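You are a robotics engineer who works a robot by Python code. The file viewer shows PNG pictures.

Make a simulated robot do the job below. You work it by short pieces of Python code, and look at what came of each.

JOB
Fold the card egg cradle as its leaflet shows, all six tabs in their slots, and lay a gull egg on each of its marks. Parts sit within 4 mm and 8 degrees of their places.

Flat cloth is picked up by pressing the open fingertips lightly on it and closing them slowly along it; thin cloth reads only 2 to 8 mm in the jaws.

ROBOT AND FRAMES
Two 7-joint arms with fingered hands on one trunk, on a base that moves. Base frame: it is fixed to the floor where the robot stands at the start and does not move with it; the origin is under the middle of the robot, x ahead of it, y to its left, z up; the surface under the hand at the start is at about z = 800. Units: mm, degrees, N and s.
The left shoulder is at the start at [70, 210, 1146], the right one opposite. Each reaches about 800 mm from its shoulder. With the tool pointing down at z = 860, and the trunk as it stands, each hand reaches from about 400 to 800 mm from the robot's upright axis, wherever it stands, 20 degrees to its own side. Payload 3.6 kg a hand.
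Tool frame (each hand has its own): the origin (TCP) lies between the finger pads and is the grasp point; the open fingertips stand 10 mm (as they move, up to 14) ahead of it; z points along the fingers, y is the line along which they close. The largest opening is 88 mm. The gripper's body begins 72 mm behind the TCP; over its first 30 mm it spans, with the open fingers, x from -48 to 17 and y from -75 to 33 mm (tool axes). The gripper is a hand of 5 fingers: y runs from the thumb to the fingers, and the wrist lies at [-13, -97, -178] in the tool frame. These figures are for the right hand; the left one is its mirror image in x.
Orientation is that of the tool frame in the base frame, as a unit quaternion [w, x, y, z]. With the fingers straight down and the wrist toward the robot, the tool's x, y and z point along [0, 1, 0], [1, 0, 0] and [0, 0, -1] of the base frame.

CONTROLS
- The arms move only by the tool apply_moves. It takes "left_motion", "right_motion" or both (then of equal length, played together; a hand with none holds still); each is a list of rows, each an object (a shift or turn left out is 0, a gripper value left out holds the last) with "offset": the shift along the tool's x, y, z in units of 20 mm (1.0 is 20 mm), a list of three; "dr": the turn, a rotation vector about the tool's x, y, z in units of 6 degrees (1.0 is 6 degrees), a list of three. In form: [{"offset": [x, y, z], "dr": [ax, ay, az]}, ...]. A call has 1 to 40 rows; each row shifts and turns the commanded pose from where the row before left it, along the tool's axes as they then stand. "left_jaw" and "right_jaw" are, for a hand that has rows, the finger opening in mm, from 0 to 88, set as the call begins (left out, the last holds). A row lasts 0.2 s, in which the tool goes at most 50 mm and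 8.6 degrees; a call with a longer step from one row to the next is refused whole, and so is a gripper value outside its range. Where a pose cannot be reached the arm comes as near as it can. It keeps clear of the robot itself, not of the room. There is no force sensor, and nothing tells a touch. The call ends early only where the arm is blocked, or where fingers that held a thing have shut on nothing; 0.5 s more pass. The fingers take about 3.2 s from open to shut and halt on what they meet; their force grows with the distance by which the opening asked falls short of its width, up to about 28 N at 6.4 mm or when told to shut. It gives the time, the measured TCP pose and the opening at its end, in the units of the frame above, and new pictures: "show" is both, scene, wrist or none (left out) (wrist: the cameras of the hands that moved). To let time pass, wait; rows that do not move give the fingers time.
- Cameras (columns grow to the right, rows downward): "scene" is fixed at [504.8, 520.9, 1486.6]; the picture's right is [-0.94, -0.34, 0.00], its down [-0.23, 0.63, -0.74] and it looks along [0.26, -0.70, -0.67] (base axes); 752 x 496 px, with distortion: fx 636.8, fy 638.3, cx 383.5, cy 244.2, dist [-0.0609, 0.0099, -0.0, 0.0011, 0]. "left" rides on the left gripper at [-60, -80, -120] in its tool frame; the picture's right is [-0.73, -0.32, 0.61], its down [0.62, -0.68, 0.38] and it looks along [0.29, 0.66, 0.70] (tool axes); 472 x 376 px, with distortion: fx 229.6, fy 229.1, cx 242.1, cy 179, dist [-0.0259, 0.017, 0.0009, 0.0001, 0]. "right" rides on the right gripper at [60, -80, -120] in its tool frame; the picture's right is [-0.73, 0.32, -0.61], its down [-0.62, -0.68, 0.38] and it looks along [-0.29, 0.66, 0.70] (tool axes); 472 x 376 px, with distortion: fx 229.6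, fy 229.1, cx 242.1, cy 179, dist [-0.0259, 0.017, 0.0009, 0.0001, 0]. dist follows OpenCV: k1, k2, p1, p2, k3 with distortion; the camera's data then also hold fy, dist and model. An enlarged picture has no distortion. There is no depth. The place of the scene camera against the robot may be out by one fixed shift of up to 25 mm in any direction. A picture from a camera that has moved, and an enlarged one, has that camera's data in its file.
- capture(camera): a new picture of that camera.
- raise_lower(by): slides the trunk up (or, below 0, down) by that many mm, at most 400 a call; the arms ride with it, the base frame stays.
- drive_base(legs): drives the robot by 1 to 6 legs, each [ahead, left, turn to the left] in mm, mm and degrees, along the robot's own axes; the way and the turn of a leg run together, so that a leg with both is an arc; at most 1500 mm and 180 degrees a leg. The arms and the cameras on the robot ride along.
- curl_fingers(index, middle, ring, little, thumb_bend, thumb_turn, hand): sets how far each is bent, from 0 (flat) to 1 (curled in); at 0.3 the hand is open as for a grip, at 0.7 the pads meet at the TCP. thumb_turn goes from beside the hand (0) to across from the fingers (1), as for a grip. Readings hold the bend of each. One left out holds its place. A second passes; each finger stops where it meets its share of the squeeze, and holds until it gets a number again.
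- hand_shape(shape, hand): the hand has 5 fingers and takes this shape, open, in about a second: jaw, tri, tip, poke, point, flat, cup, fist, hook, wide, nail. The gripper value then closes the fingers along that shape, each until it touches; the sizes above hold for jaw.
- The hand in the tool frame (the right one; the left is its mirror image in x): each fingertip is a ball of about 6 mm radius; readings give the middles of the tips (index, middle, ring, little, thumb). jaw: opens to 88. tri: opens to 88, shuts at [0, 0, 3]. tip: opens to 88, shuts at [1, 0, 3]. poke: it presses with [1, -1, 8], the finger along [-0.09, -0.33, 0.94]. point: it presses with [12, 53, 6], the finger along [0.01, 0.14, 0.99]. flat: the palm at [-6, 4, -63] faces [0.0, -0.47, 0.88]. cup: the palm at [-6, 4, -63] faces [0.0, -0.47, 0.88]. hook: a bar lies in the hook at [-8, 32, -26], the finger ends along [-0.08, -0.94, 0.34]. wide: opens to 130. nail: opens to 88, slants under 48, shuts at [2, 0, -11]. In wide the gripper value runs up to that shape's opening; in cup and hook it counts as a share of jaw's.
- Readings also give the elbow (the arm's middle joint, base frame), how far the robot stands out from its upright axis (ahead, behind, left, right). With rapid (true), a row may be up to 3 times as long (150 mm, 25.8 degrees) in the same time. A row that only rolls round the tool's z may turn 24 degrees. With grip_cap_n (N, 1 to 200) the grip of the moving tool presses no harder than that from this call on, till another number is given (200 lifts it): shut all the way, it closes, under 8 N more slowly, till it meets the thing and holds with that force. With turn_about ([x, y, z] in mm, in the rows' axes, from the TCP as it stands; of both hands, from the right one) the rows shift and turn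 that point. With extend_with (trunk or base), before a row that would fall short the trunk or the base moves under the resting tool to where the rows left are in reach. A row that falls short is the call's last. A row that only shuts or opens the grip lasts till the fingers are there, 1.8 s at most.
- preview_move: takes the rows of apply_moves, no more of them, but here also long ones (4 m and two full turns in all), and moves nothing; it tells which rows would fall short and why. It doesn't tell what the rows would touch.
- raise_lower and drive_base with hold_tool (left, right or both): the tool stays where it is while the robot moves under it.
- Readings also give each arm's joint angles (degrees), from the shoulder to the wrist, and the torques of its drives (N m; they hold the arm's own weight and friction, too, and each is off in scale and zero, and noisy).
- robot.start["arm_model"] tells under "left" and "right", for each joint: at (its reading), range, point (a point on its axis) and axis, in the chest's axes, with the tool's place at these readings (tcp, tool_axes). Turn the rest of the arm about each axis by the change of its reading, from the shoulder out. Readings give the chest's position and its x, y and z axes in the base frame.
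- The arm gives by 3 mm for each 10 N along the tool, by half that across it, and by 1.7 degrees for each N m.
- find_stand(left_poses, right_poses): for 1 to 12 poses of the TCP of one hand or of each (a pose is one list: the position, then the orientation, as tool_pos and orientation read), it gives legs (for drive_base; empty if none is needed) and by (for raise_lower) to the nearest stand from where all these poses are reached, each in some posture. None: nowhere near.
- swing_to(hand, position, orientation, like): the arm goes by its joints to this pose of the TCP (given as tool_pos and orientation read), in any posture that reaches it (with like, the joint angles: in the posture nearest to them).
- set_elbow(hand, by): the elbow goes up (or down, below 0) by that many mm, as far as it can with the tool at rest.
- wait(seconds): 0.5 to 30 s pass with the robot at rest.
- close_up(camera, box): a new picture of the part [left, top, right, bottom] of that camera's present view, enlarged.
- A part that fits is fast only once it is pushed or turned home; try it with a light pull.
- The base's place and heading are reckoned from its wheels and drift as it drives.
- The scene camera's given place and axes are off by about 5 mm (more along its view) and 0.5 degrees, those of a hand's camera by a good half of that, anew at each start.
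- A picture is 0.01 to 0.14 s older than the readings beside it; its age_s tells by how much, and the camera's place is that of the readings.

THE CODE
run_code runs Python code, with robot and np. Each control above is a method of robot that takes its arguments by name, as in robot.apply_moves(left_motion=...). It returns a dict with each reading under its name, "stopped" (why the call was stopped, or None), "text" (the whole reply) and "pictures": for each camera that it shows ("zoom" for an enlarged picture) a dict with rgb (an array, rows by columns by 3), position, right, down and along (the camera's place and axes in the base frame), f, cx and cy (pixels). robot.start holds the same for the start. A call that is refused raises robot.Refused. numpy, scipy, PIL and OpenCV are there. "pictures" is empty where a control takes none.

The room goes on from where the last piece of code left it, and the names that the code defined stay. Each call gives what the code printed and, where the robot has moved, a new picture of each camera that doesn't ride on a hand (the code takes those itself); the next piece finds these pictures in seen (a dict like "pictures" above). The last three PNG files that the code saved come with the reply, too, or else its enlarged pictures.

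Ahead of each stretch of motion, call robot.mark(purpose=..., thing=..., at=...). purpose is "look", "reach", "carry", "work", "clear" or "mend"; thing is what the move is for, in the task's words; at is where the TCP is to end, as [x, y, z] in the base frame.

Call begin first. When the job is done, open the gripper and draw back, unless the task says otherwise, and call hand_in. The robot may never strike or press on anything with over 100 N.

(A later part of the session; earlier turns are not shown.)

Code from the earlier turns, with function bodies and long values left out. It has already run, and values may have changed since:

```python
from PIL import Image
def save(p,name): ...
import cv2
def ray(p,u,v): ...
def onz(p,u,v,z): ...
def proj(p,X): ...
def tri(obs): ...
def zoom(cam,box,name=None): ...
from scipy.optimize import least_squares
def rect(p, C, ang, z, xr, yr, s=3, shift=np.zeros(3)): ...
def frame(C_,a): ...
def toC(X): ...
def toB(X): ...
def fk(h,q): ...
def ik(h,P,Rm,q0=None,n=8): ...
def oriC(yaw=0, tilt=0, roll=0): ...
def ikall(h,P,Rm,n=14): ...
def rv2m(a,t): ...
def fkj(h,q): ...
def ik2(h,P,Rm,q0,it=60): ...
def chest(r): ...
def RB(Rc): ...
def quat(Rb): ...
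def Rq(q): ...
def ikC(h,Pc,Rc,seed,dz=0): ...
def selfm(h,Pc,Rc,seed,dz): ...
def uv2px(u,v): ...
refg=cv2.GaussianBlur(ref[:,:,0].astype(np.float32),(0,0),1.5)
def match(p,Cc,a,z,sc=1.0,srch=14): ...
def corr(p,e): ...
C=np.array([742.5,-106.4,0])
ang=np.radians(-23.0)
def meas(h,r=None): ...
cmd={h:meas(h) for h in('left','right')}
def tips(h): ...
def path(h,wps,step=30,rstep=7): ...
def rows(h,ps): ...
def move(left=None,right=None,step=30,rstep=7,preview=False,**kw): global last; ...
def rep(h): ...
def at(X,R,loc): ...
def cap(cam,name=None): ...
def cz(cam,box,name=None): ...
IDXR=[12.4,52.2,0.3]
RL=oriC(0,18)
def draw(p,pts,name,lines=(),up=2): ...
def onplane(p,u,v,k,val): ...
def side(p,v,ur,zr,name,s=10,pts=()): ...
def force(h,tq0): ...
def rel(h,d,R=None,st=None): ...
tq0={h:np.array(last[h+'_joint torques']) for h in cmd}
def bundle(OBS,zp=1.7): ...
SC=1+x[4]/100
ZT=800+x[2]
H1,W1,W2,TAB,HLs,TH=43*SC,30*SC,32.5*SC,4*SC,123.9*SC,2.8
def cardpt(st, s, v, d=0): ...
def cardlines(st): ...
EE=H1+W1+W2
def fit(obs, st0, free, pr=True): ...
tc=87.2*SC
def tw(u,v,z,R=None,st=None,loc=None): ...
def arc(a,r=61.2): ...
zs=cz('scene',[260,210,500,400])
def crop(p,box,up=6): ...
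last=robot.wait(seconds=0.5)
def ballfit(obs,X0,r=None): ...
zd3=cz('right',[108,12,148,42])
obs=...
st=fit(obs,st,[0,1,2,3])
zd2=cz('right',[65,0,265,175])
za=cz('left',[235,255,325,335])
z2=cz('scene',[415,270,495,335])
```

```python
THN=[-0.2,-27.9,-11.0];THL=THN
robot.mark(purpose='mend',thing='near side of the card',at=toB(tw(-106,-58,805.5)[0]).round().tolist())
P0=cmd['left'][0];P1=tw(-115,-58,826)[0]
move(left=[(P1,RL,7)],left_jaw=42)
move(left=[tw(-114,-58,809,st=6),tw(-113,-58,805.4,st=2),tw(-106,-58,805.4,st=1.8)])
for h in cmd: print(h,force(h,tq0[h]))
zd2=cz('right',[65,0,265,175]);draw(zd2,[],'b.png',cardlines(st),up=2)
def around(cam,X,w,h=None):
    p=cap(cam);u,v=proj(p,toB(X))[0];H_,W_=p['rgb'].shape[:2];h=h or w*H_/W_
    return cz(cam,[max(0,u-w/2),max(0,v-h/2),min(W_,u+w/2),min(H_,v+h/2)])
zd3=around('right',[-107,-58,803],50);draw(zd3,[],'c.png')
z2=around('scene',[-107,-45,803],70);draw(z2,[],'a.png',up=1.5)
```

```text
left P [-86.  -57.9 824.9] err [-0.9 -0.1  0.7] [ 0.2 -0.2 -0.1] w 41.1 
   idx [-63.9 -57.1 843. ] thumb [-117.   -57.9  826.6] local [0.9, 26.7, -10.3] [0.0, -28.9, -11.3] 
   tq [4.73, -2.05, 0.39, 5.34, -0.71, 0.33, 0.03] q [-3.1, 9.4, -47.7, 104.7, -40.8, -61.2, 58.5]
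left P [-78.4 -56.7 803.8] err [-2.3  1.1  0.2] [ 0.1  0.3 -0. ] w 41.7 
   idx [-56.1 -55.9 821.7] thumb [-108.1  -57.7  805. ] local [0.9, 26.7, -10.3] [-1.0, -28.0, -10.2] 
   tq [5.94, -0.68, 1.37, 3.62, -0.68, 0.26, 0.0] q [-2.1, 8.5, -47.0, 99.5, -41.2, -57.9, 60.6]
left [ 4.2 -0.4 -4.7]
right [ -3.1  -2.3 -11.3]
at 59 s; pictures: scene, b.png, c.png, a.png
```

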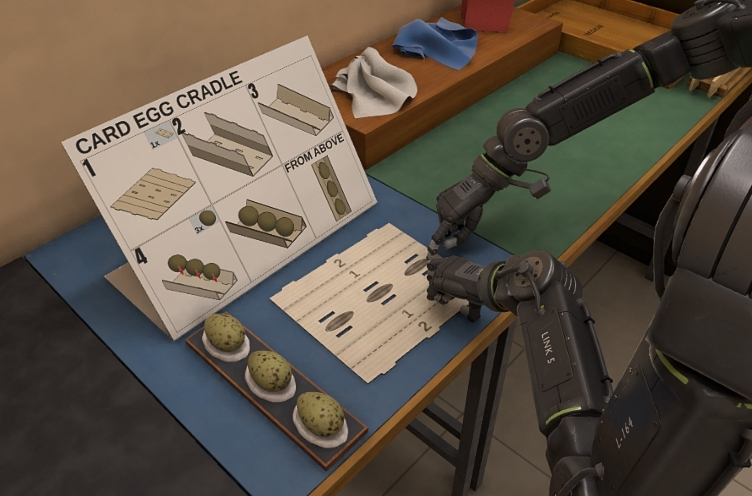

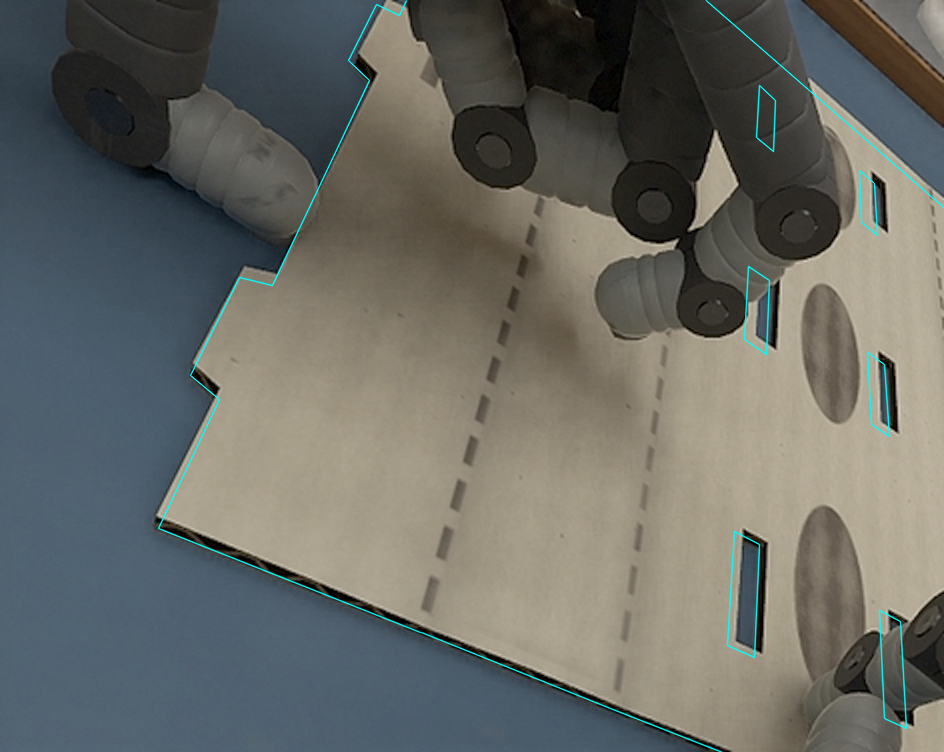

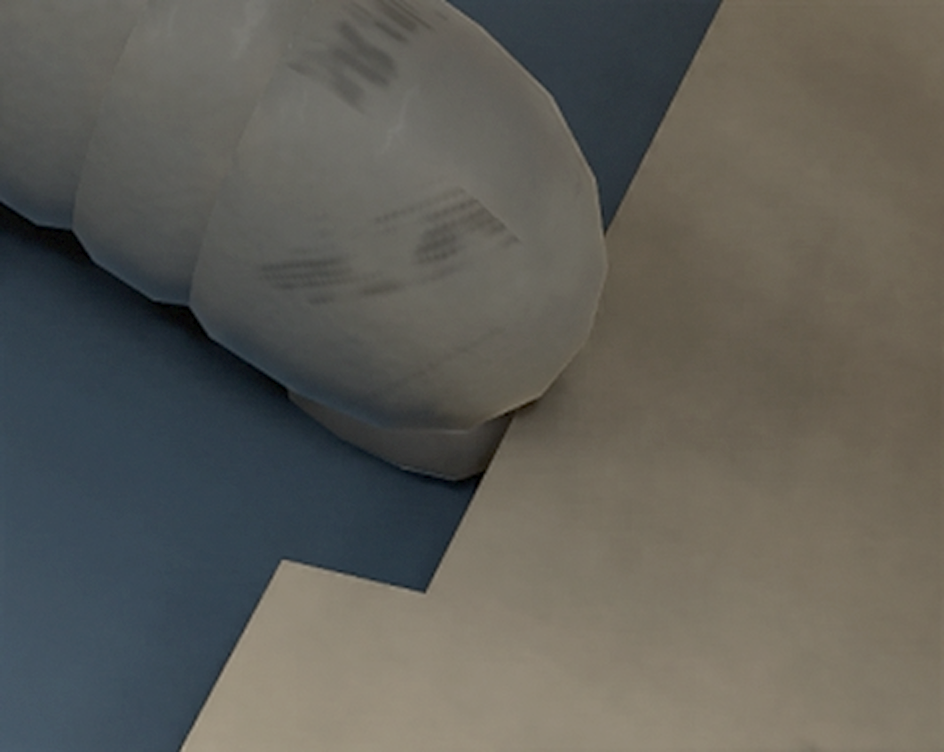

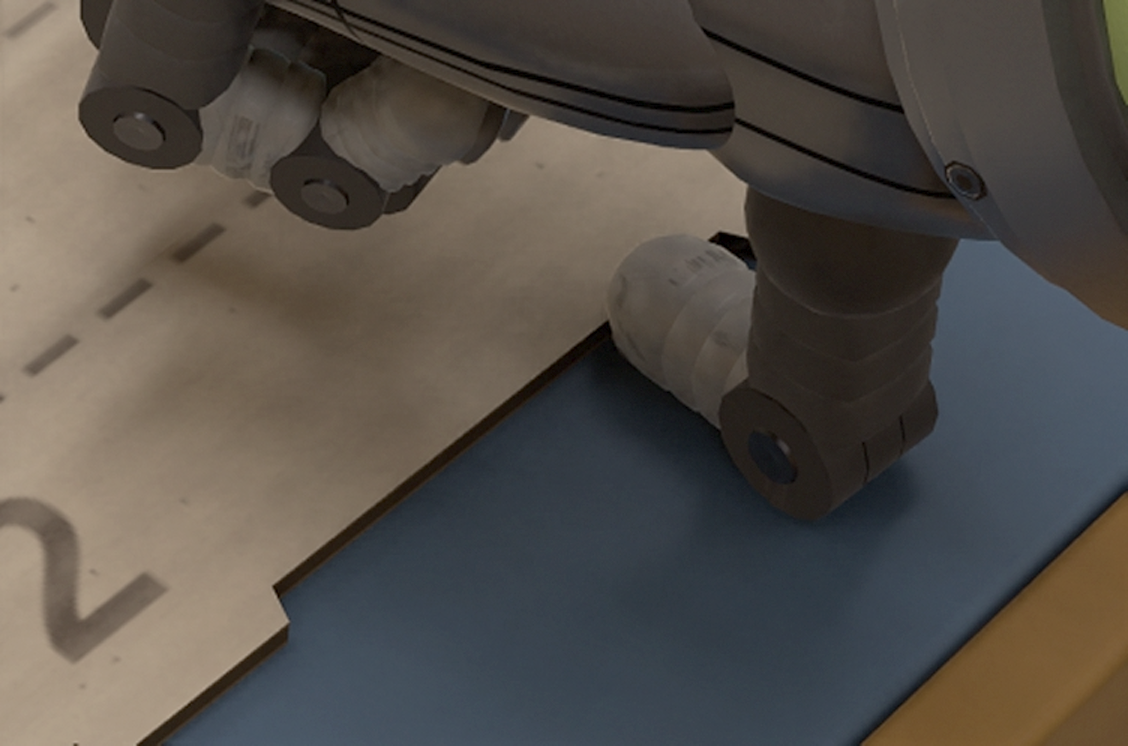

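```python
robot.mark(purpose='work',thing='near side of the card, fold 1',at=toB(tw(-103,-58,811)[0]).round().tolist())
move(left=[tw(-103.5,-58,805.6,st=1.5),tw(-103,-58,811,st=1.4)])
for h in cmd: print(h,force(h,tq0[h]))
zd2=cz('right',[65,0,265,175]);draw(zd2,[],'b.png',cardlines(st),up=2)
zd3=around('right',[-107,-58,803],50);draw(zd3,[],'c.png')
za=cz('left',[215,220,335,320]);draw(za,[],'a.png')
```

```text
left P [-75.3 -55.8 807.5] err [-2.2  2.  -1.7] [ 0.2  0.1 -0.1] w 41.9 
   idx [-53.  -55.  825.5] thumb [-104.   -56.5  810.4] local [0.9, 26.7, -10.3] [-0.7, -26.5, -11.6] 
   tq [10.29, -2.9, 1.21, 6.88, -1.41, 1.35, 0.18] q [-1.7, 8.3, -46.8, 99.7, -40.9, -58.1, 60.0]
left [ 6.7 -2.8  2.2]
right [ -4.3  -0.  -14. ]
at 61 s; pictures: scene, b.png, c.png, a.png
```

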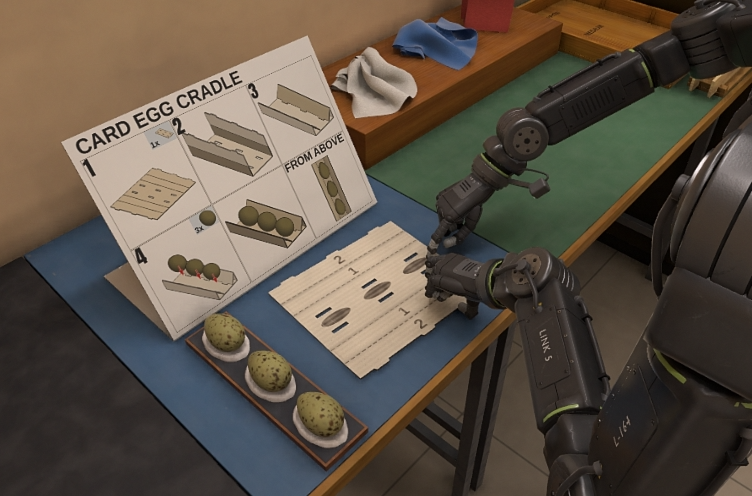

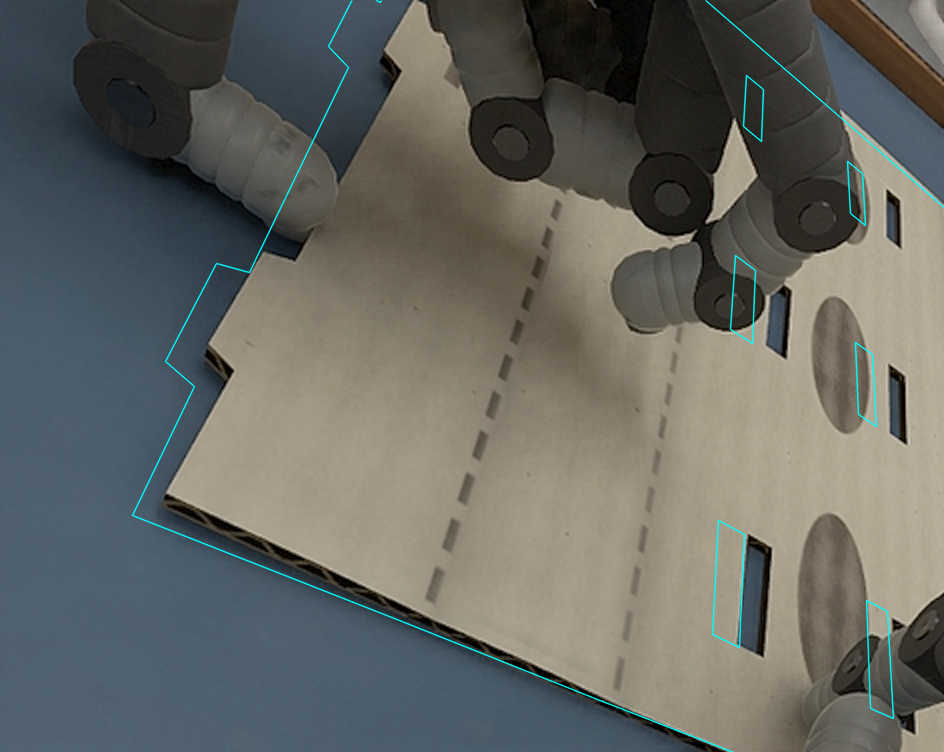

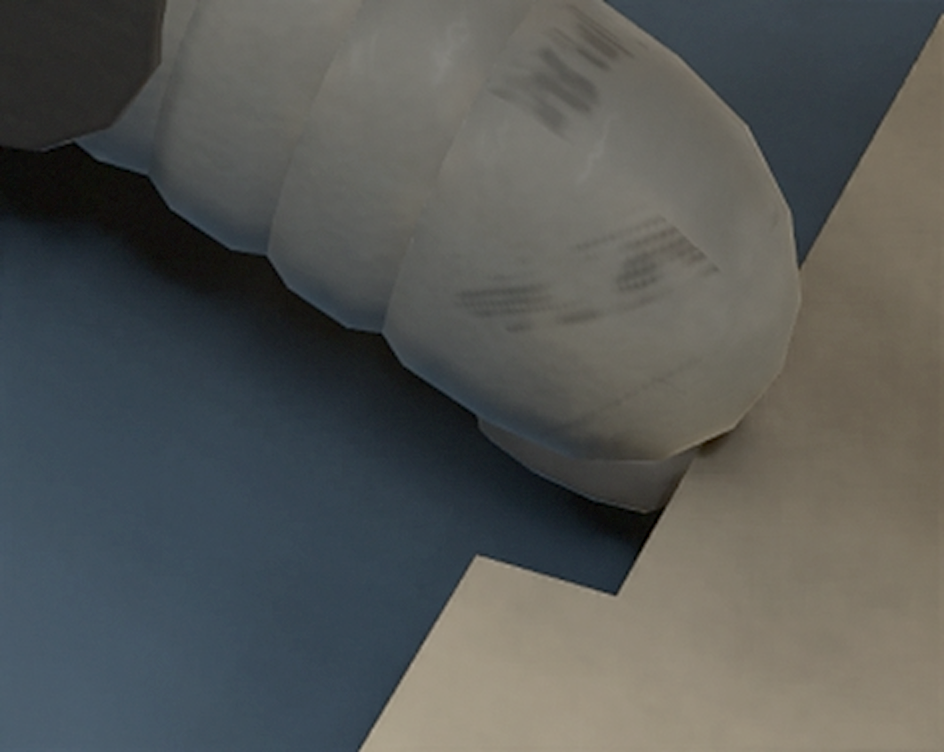

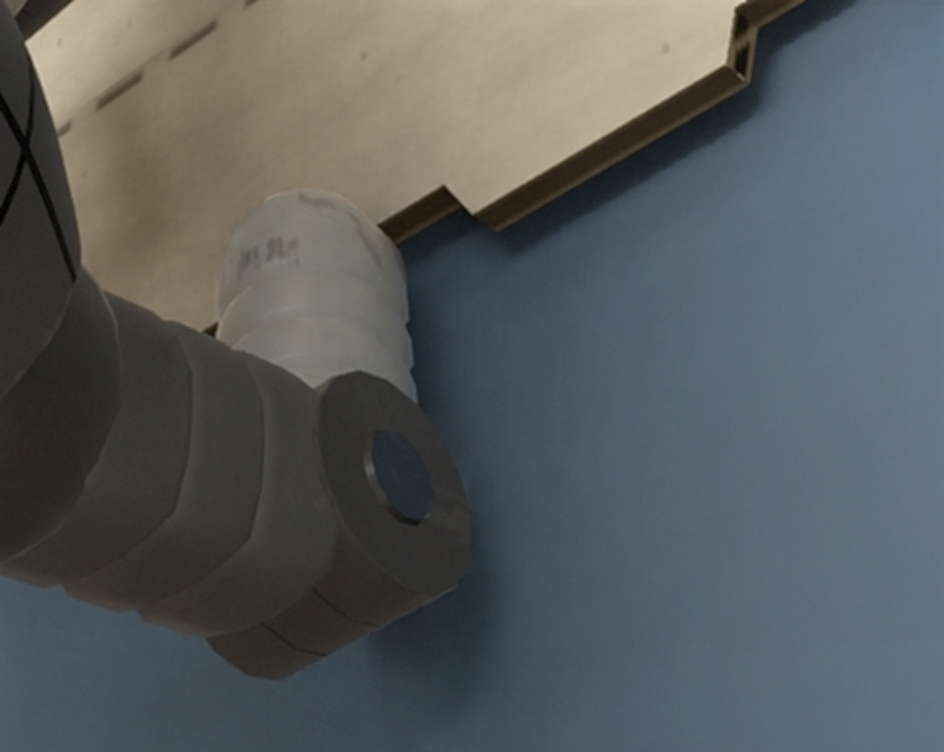

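```python
def fitbase(p,st0,sel=None):
    # match floor features (marks and slots) in a corrected picture
    st=np.array(st0,float)
    for it in range(3):
        a=ang+np.radians(st[2]);Cc=toB([st[0],st[1],0]);g=rect(p,Cc,a,ZT,[-140*SC,140*SC],[-150*SC,150*SC],s=4/SC)[:,:,0].astype(np.float32);A=[];b=[];sc=[]
        for v in(sel or(87,0,-87)):
            x_,y_=map(int,uv2px(4,v));hu,hv=19,24;s=60 if it==0 else 12
            T=refg[y_-hu*4:y_+hu*4+1,x_-hv*4:x_+hv*4+1];M=cv2.matchTemplate(g[y_-hu*4-s:y_+hu*4+1+s,x_-hv*4-s:x_+hv*4+1+s],T,cv2.TM_CCOEFF_NORMED);_,mx,_,l=cv2.minMaxLoc(M);sc.append(round(mx,2))
            if mx>0.6: A+=[[1,0,-v*SC],[0,1,0]];b+=[-(l[1]-s)/4*SC,-(l[0]-s)/4*SC]
        d=np.linalg.lstsq(np.array(A),np.array(b),rcond=None)[0];st[:2]+=(np.r_[d[:2],0]@frame(0,np.radians(st[2])))[:2];st[2]+=np.degrees(d[2])
    print('base',st,sc);return st
zs=cz('scene',[255,205,495,395]);st=fitbase(zs,[8,0,-4.5,3,0,0,0],sel=(87,0));draw(zs,tips('left')[[4]],'a.png',cardlines(st),up=2);print(cardpt(st,-EE,-68))
```

```text
base [12.7 -2.  -5.2  3.   0.   0.   0. ] [0.99, 0.99]
[-100.2  -60.1  805.1]
at 61 s; pictures: a.png
```

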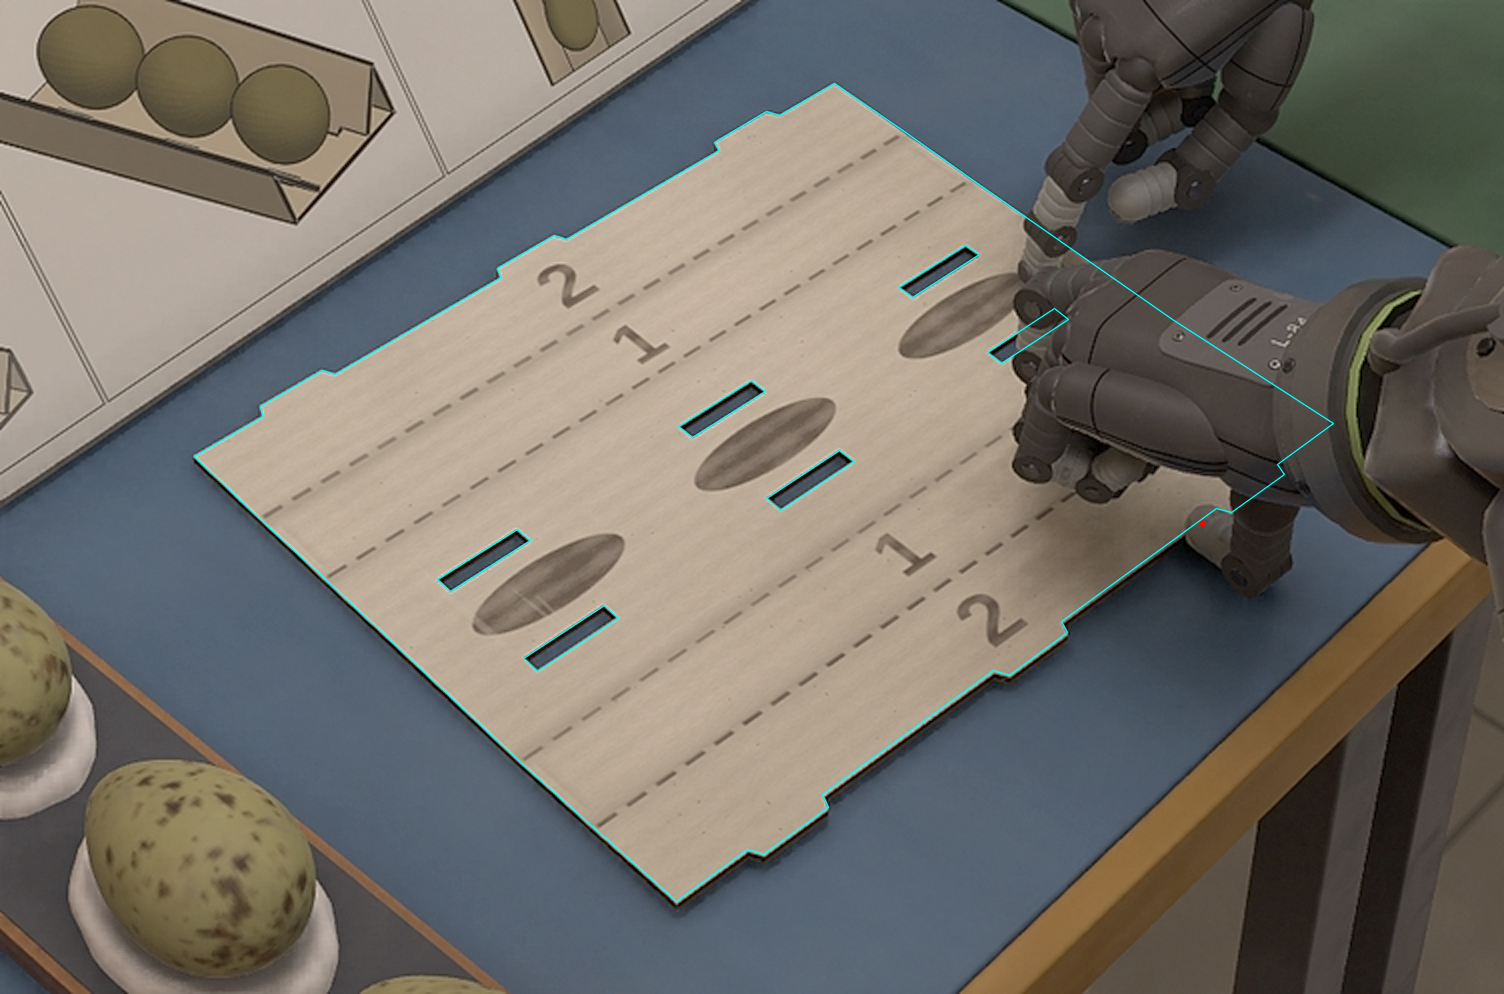

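```python
def sw(st,**k):
    s=np.array(st,float)
    for n,v in k.items(): s[['u','v','yaw','n1','n2','f1','f2'].index(n)]=v
    return s
off=np.array([-103,-58,811])-cardpt(st,-EE,-68,2)
w=[tw(*(cardpt(sw(st,n1=a),-EE+0.6*(a-3)/25,-68,2)+off),st=10) for a in(5,7.5,10,13,16,20,24,28)]
robot.mark(purpose='work',thing='near side of the card, fold 1',at=toB(w[-1][0]).round().tolist())
move(left=w)
for h in cmd: print(h,force(h,tq0[h]))
zs=cz('scene',[255,205,495,395]);st=fitbase(zs,sw(st,n1=28),sel=(87,0));draw(zs,tips('left')[[4]],'a.png',cardlines(st),up=2)
zd2=cz('right',[65,0,265,175]);draw(zd2,[],'b.png',cardlines(st),up=2)
```

```text
left P [-65.3 -60.3 834.7] err [ 0.1 -1.8 -0.8] [ 0.1 -0.2 -0. ] w 40.9 
   idx [-43.2 -59.5 852.8] thumb [-94.1 -61.  837.5] local [0.9, 26.7, -10.3] [-0.7, -26.5, -11.6] 
   tq [5.92, -1.92, 0.66, 5.13, -0.75, 0.38, 0.03] q [0.0, 8.4, -47.0, 103.9, -38.0, -62.2, 56.5]
left [ 0.6 -0.4 -0.1]
right [ -3.7   0.  -13.8]
base [13.5 -2.1 -5.7 28.   0.   0.   0. ] [0.99, 0.99]
at 63 s; pictures: scene, a.png, b.png
```

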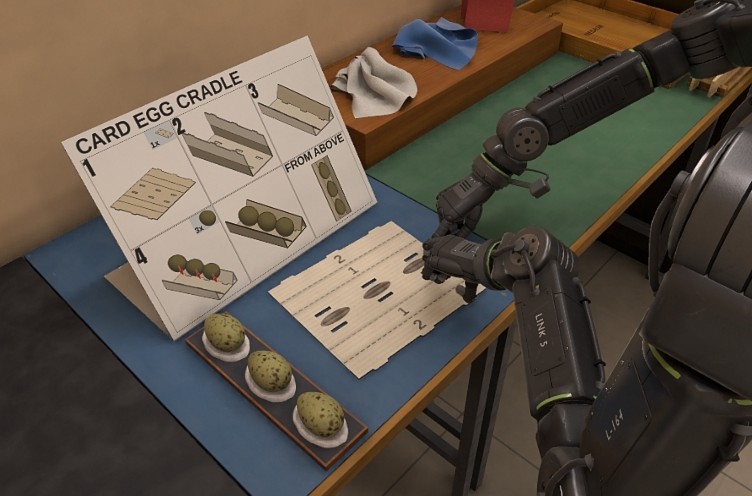

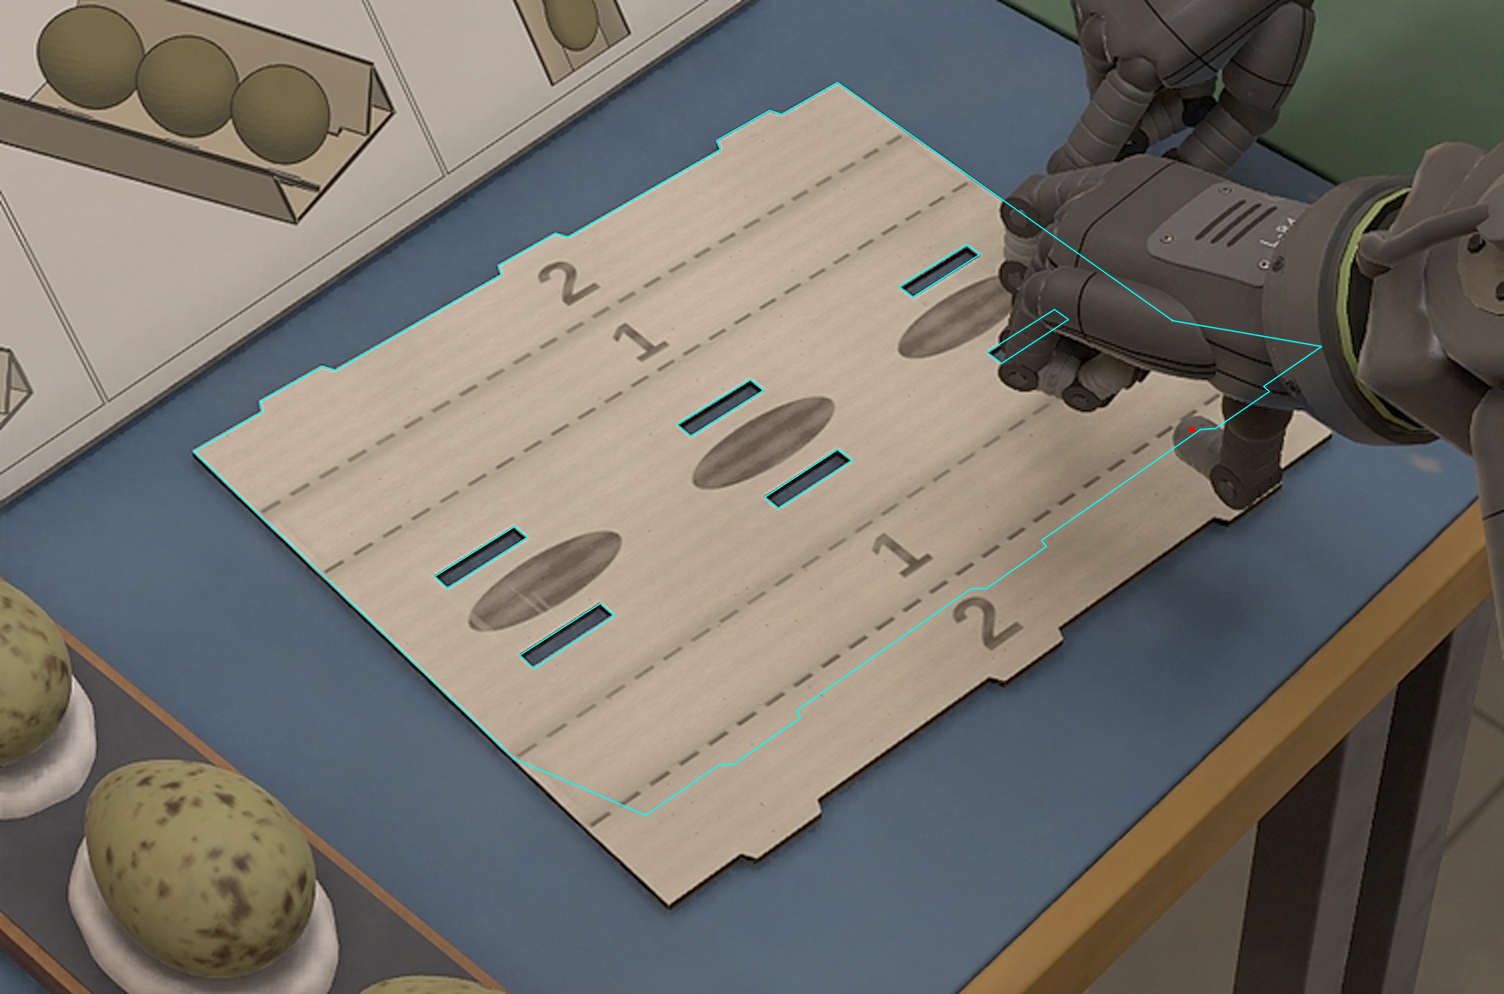

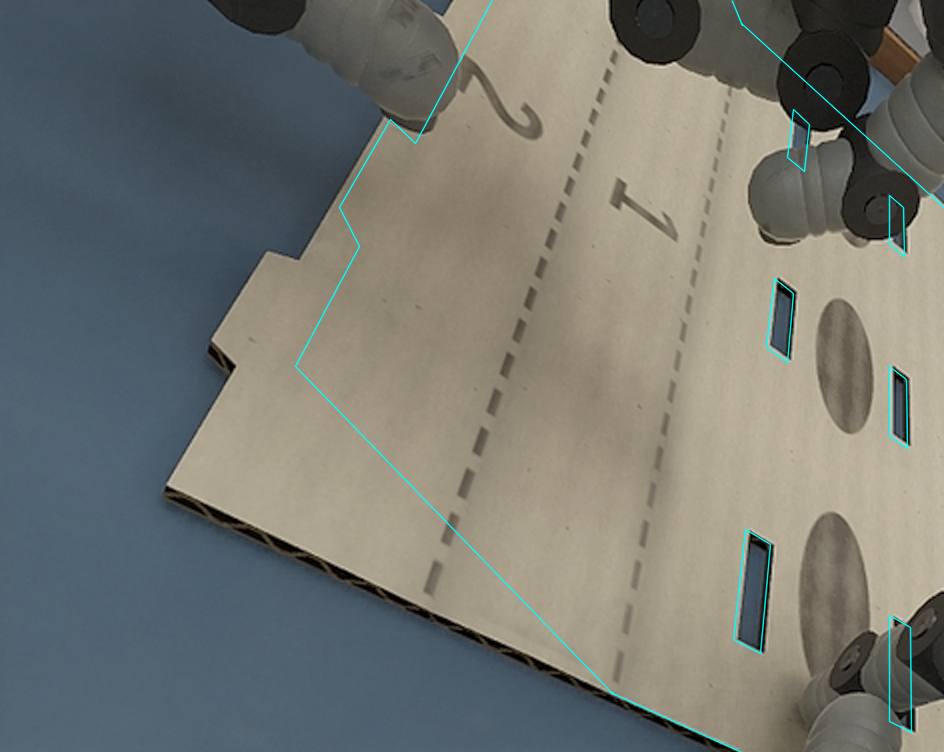

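```python
S1=cz('scene',[330,330,520,470])
im=rect(S1,C,ang,799,[-200,-100],[-60,160],s=5)
for k in range(-200,-99,10): cv2.line(im,(0,(-100-k)*5),(25,(-100-k)*5),(255,255,0),1); cv2.putText(im,str(k),(28,(-100-k)*5+4),0,0.4,(255,255,0))
Lx=cap('left');im2=rect(Lx,C,ang,799,[-200,-100],[-160,60],s=5)
Image.fromarray(np.vstack([im,im2])).save('a.png')
def loc(p,s=None):
    s=st if s is None else s;return np.array(p,float)@frame(0,np.radians(s[2]))+[s[0],s[1],0]
RH2=oriC(87,0);RL=oriC(-6,18)
move(left=[tw(-200,30,830),tw(-200,30,788),tw(-172,30,788)],preview=True,step=100)
move(right=[(at(loc([5,-20,805]),RH2,IDXR),RH2),(at(loc([5,-20,805])+[-90,0,0],RH2,IDXR),RH2)],preview=True,step=100)
print(last['text'])
```

```text
every row is in reach
left fingertips at the last pose, as now bent (base frame): [[643.0, -38.0, 803.0], [614.0, -12.0, 821.0], [615.0, 1.0, 828.0], [617.0, 11.0, 832.0], [597.0, -13.0, 787.0]]
every row is in reach
right fingertips at the last pose, as now bent (base frame): [[667.0, -97.0, 805.0], [659.0, -159.0, 853.0], [670.0, -166.0, 858.0], [679.0, -171.0, 861.0], [652.0, -120.0, 828.0]]
time: 63.4
left_tool_pos: [658.8, -136.4, 834.7]
left_orientation: [0.131, 0.824, 0.545, 0.088]
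left_gripper_width: 40.9
left_shape: nail
left_bend: [0.59, 0.93, 0.95, 0.96, 0.38, 1.0]
left_fingertips: [[0.9, 26.7, -10.3], [7.3, -2.7, -39.6], [21.8, -6.5, -46.9], [29.4, -6.5, -52.4], [-0.7, -26.5, -11.6]]
left_joint angles: [0.0, 8.4, -47.0, 103.9, -38.0, -62.2, 56.5]
left_joint torques: [5.92, -1.92, 0.66, 5.13, -0.75, 0.38, 0.03]
left_elbow: [429.7, 210.5, 964.5]
right_tool_pos: [667.2, -252.8, 805.5]
right_orientation: [0.004, 0.409, 0.912, 0.013]
right_gripper_width: 0.0
right_shape: point
right_bend: [0.29, 1.0, 1.0, 1.0, 0.99, 0.87]
right_fingertips: [[12.5, 53.0, 0.1], [-8.1, -6.1, -47.8], [-21.2, -7.5, -52.9], [-31.0, -7.5, -56.0], [14.3, 26.4, -22.5]]
right_joint angles: [57.6, 38.9, -96.6, 84.0, 82.7, -25.0, -25.1]
right_joint torques: [5.36, 0.1, -0.32, 1.2, -0.08, -1.53, -0.32]
right_elbow: [370.3, -433.7, 1130.7]
left joints allow a turn about the tool's z of: [290.0, -30.0]
trunk travel left (down, up): [-806.0, 134.0]
robot x, y, heading: [256.8, 32.1, -23.1]
stands out: [545.0, 267.0, 298.0, 451.0]
chest position: [256.1, 28.2, 1270.4]
chest axes: [[0.9199, -0.3922, -0.0012], [0.3922, 0.9199, 0.001], [0.0007, -0.0014, 1.0]]
at 63 s; pictures: scene, a.png
```

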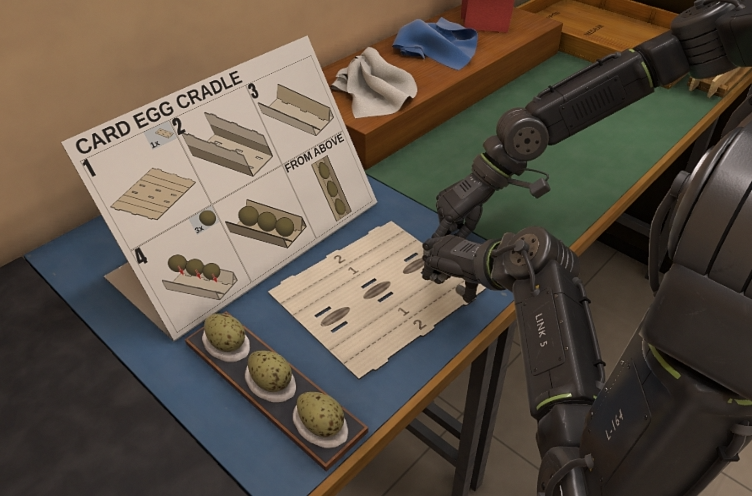

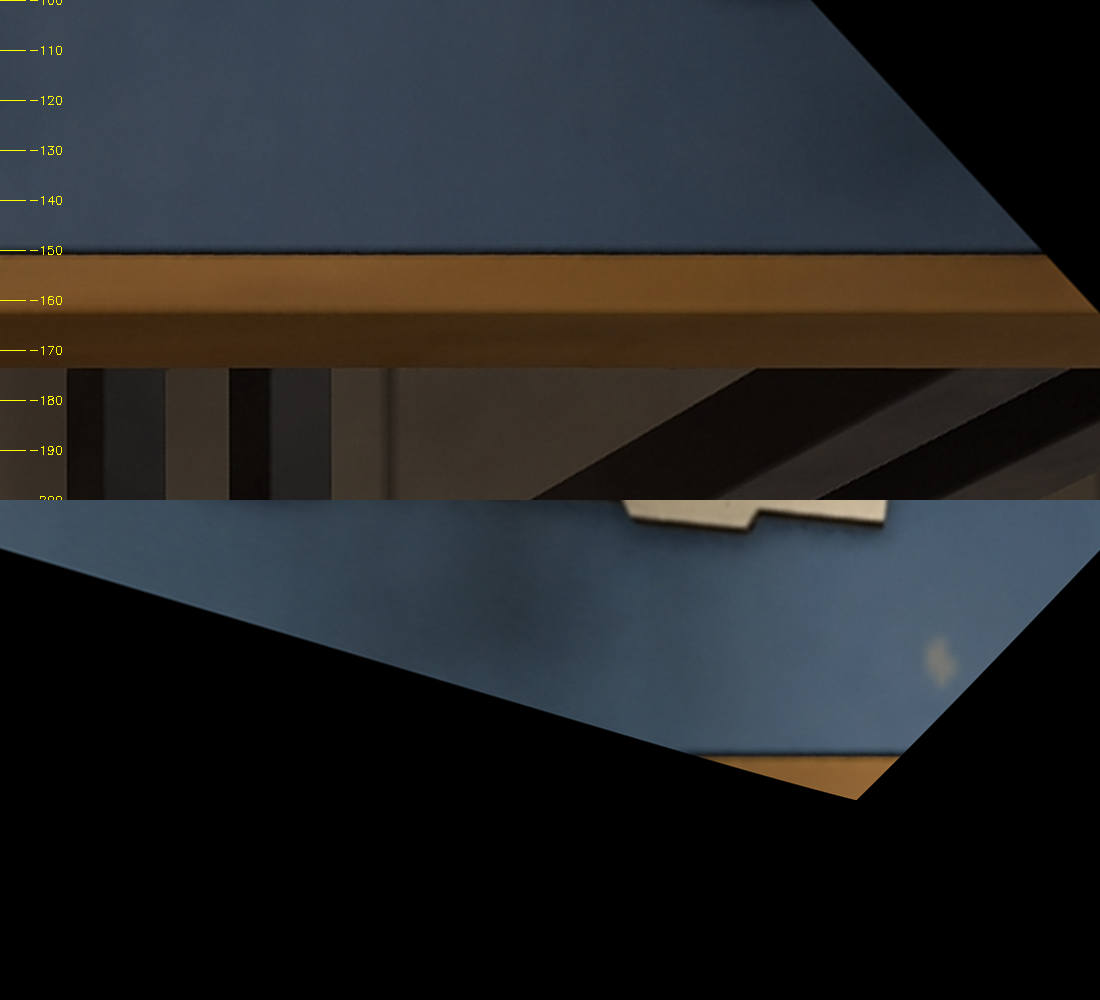

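```python
RL=oriC(-6,26);THL=[0.2,-36.5,-6.0];RH2=oriC(87,0)
def hw(X,R=None,st=None):
    R=RH2 if R is None else R;w=(at(X,R,IDXR),R);return w+((st,) if st else ())
HP=loc([6,-20,0])
wl=[tw(-178,30,830,st=30),tw(-175,30,787,st=11)]
wr=[rel('right',[0,0,22],st=12),hw(HP+[0,0,822],st=30),hw(HP+[0,0,810],st=12),hw(HP+[0,0,804],st=3)]
move(left=wl,right=wr,preview=True)
robot.mark(purpose='mend',thing='card',at=toB(wr[-1][0]).round().tolist())
move(left=wl,right=wr,left_jaw=58)
tq0['left']=np.array(last['left_joint torques'])
robot.mark(purpose='work',thing='card, slid over the table edge',at=toB(cmd['right'][0]+[-80,0,0]).round().tolist())
move(right=[rel('right',[-5,0,0],st=5),rel('right',[-75,0,0],st=14),rel('right',[-80,0,0],st=5)])
zs=cz('scene',[300,230,560,440]);st=fitbase(zs,sw(st,u=st[0]-78,n1=0),sel=(87,0));draw(zs,tips('left')[[4]],'a.png',cardlines(st),up=1.5)
cap('left','b.png');cap('right','c.png');
```

```text
every row is in reach
left fingertips at the last pose, as now bent (base frame): [[642.0, -38.0, 817.0], [611.0, -12.0, 830.0], [612.0, 2.0, 836.0], [614.0, 12.0, 840.0], [599.0, -15.0, 794.0]]
right fingertips at the last pose, as now bent (base frame): [[750.0, -132.0, 805.0], [743.0, -194.0, 853.0], [753.0, -202.0, 858.0], [762.0, -206.0, 861.0], [736.0, -155.0, 828.0]]
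left P [-138.8   25.6  795.9] err [ 0.9 -0.5 -1.7] [0.1 0.  0. ] w 57.8 
   idx [-109.    23.   816.5] thumb [-173.9   28.7  784.6] local [0.6, 35.9, -5.4] [-0.6, -36.6, -5.2] 
   tq [2.22, 0.67, 0.81, 5.2, -0.7, 0.17, 0.01] q [-16.6, 26.2, -43.8, 110.1, -54.9, -43.4, 75.2]
right P [ 25.2 -74.4 805.8] err [-1.9  1.   1.5] [ 0.7  0.  -0. ] w 80.6 
   idx [ 16.6 -20.4 807.8] thumb [ 12.3 -47.5 828.6] local [11.4, 53.5, -1.3] [14.3, 26.4, -22.5] 
   tq [12.92, -1.26, 3.33, 0.88, -0.11, 0.28, -0.09] q [56.9, 16.6, -87.1, 55.7, 103.7, -44.5, -65.8]
right P [-51.6 -71.4 807.2] err [1.3 3.9 2.9] [ 0.9  0.  -0.3] w 0.0 
   idx [-61.  -17.8 808.3] thumb [-64.3 -44.6 830.1] local [12.5, 53.0, -0.2] [14.3, 26.4, -22.5] 
   tq [9.91, 0.61, 1.97, 1.52, -0.03, -0.76, -0.26] q [58.7, 27.0, -98.4, 81.4, 91.4, -32.6, -43.6]
base [-57.4  -5.2  -8.3   0.    0.    0.    0. ] [0.99, 0.79]
at 69 s; pictures: scene, a.png, b.png, c.png
```

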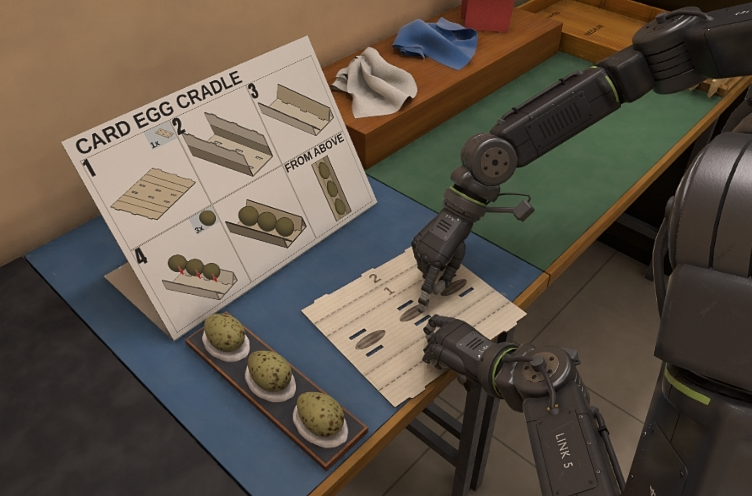

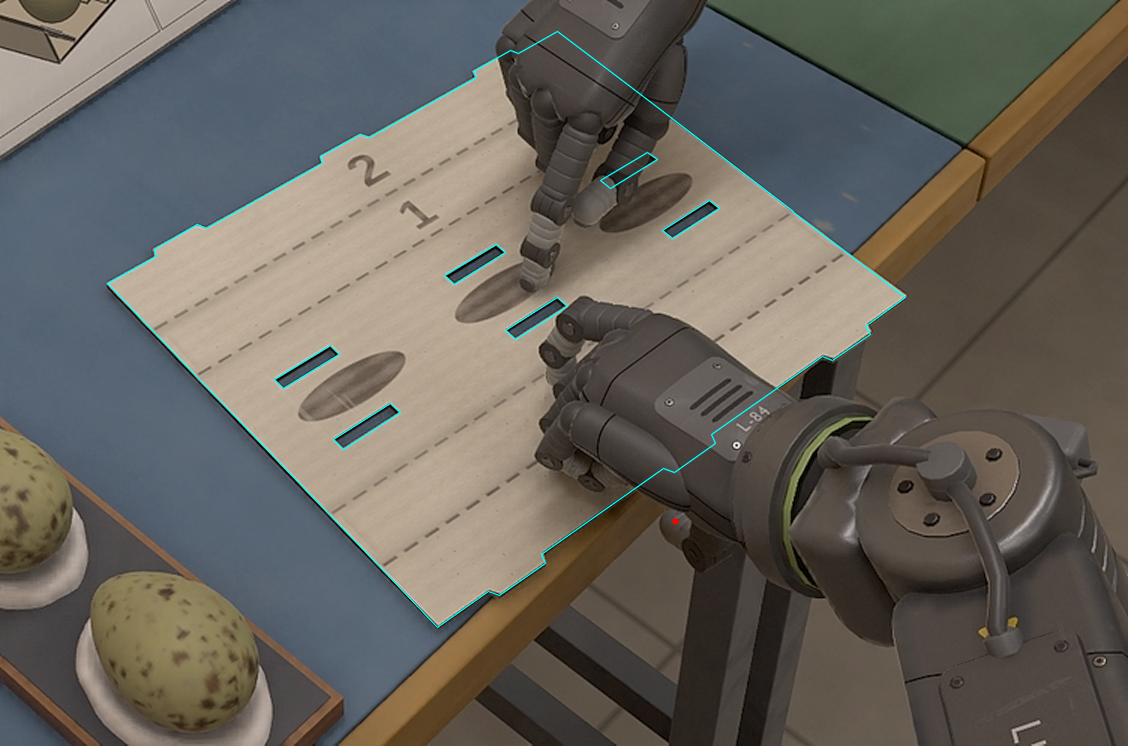

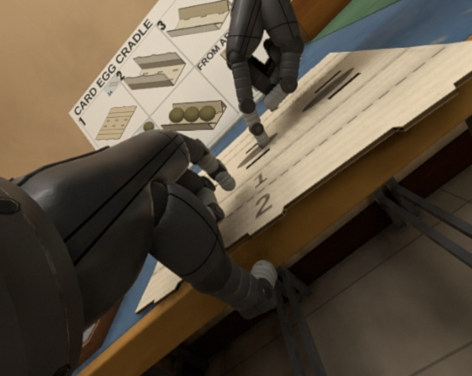

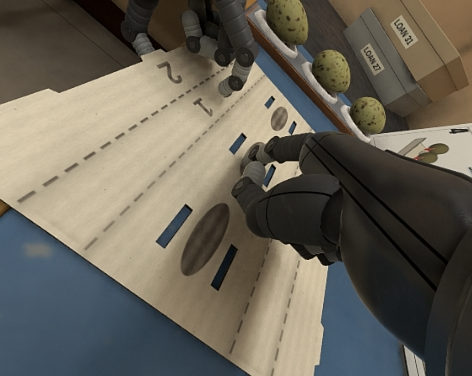

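```python
wr=[rel('right',[-23,0,0],st=8),rel('right',[-22,0,8],st=9),rel('right',[-9,-4,8],st=14),rel('right',[-8,-4,0],st=4)]
robot.mark(purpose='work',thing='card, slid over the table edge',at=toB(wr[-1][0]).round().tolist())
move(right=wr)
zs=cz('scene',[300,230,560,440]);st=fitbase(zs,sw(st,u=st[0]-22,n1=0),sel=(87,0));draw(zs,np.r_[tips('left')[[4]],tips('right')[[0]]],'a.png',cardlines(st),up=1.5)
def unloc(X,s=None):
    s=st if s is None else s;return (np.array(X)-[s[0],s[1],0])@frame(0,np.radians(s[2])).T
def ctip(h,l): return cmd[h][0]+cmd[h][1]@np.array(l)
print(unloc(ctip('right',IDXR)),unloc(ctip('left',THL)))
z2=around('scene',ctip('right',IDXR),70);draw(z2,[tips('right')[0]],'b.png',cardlines(st),up=1.2)
za=cz('left',[190,100,330,330]);draw(za,[],'c.png')
```

```text
right P [-61.8 -77.8 806.6] err [-0.9  1.5  2.3] [ 0.6  0.1 -0. ] w 0.0 
   idx [-70.5 -24.5 806.8] thumb [-74.7 -50.9 829.4] local [11.5, 52.8, 0.3] [14.3, 26.4, -22.5] 
   tq [10.82, -0.19, 3.68, 1.83, 0.06, 0.15, -0.12] q [58.5, 28.6, -98.7, 84.0, 89.4, -32.6, -41.8]
base [-80.1 -10.3 -11.7   0.    0.    0.    0. ] [0.96, 0.51]
[ 12.6 -14.  804. ] [-101.1   20.1  787. ]
at 71 s; pictures: scene, a.png, b.png, c.png
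```

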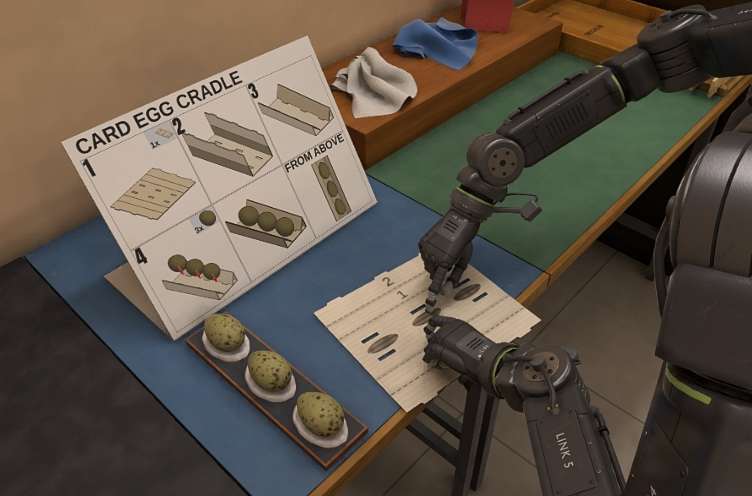

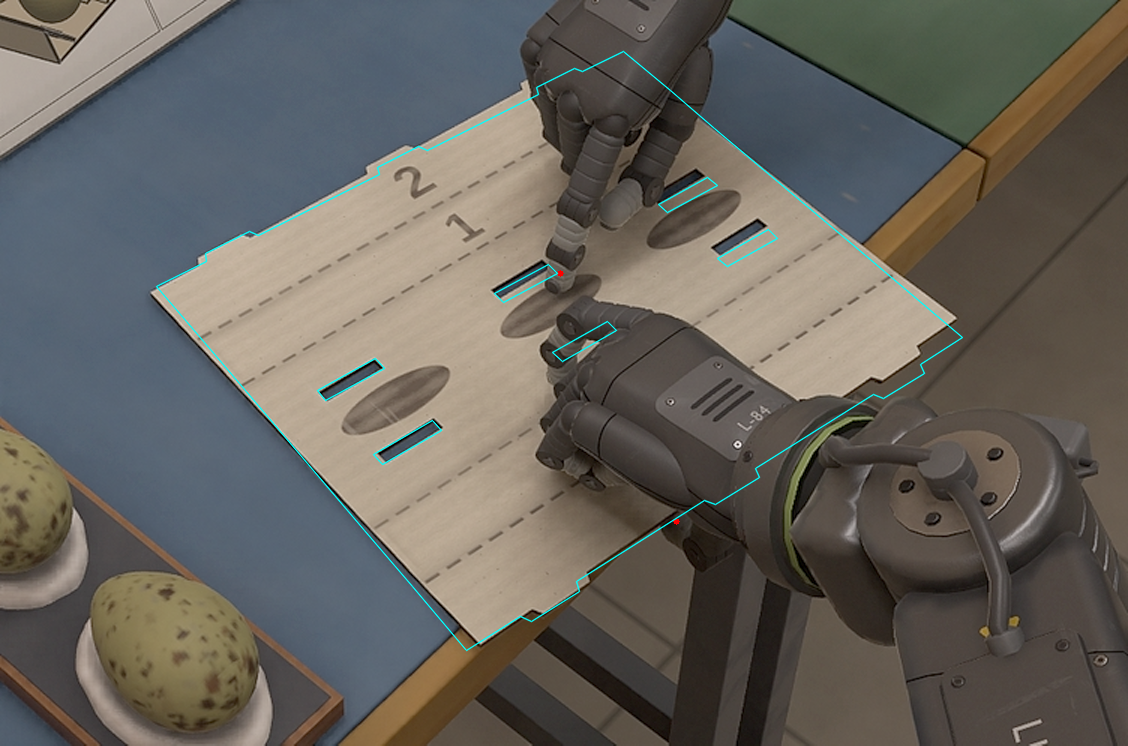

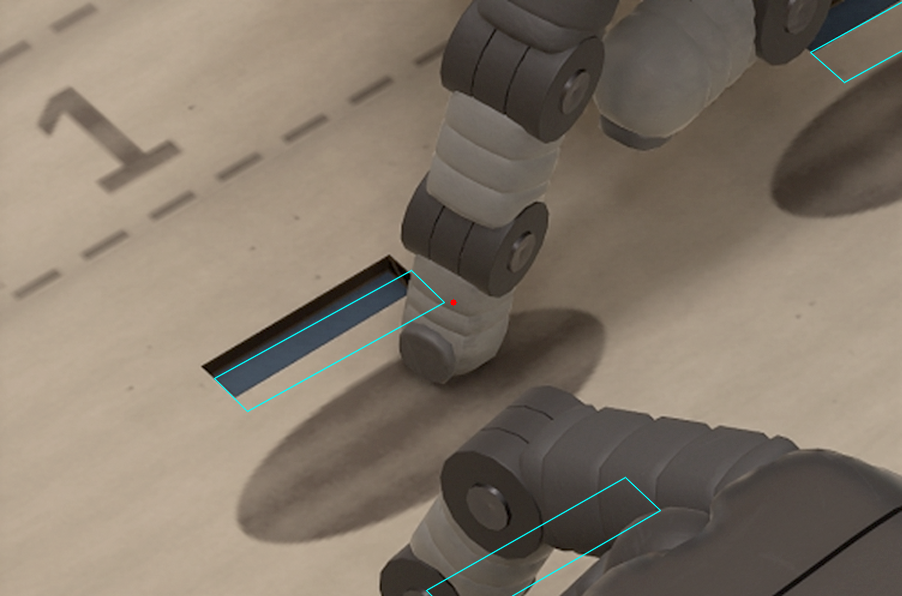

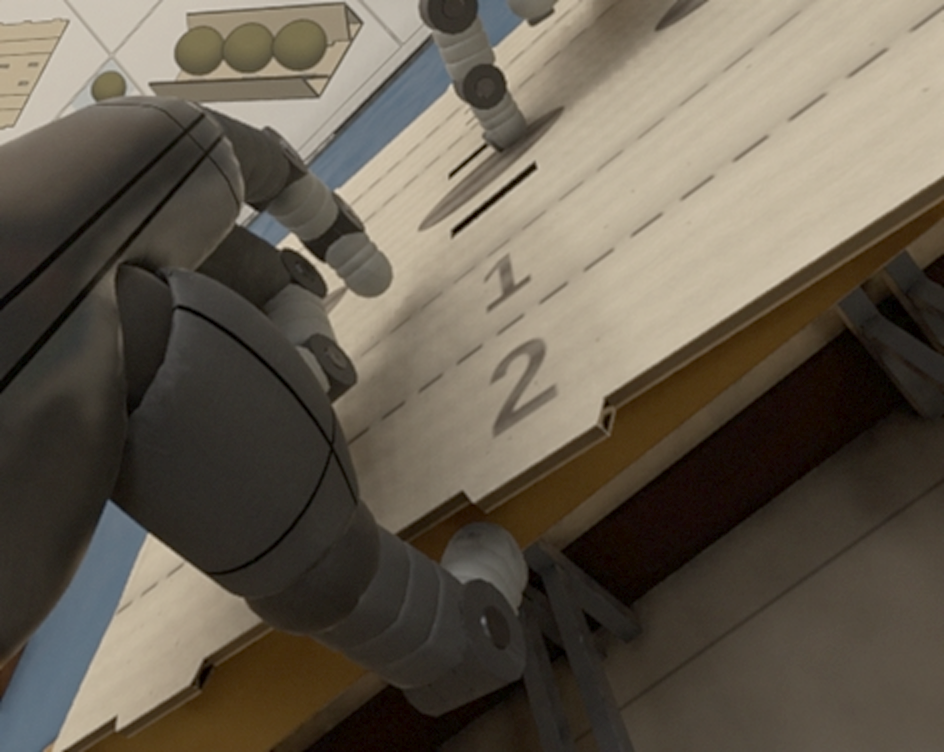

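```python
st=fit([(zs,151/1.5,292/1.5,EE,HLs),(zs,476/1.5,644/1.5,-EE,HLs),(zs,956/1.5,321/1.5,-EE,-HLs),(z2,202/1.2,367/1.2,22*SC,14*SC),(z2,390/1.2,256/1.2,22*SC,-14*SC)],st,[0,1,2])
print(unloc(ctip('right',IDXR)),unloc(ctip('left',THL)),unloc(onplane(z2,455/1.2,328/1.2,2,807.3)))
print(unloc(onplane(zs,677/1.5,527/1.5,2,786)))
```

```text
st [-77.2 -11.3  -9.8   0.    0.    0.    0. ] cam [ 0. -0.  0. -0.  0. -0.] res [ 0.1 -0.4  0.4  0.6 -0.2  0.2 -0.4 -0.1  0.  -0.3]
[  9.2 -13.9 804. ] [-103.4   24.1  787. ] [  5.4  -9.2 807.3]
[-105.1   25.   786. ]
at 71 s; pictures: none, as the robot has not moved
```

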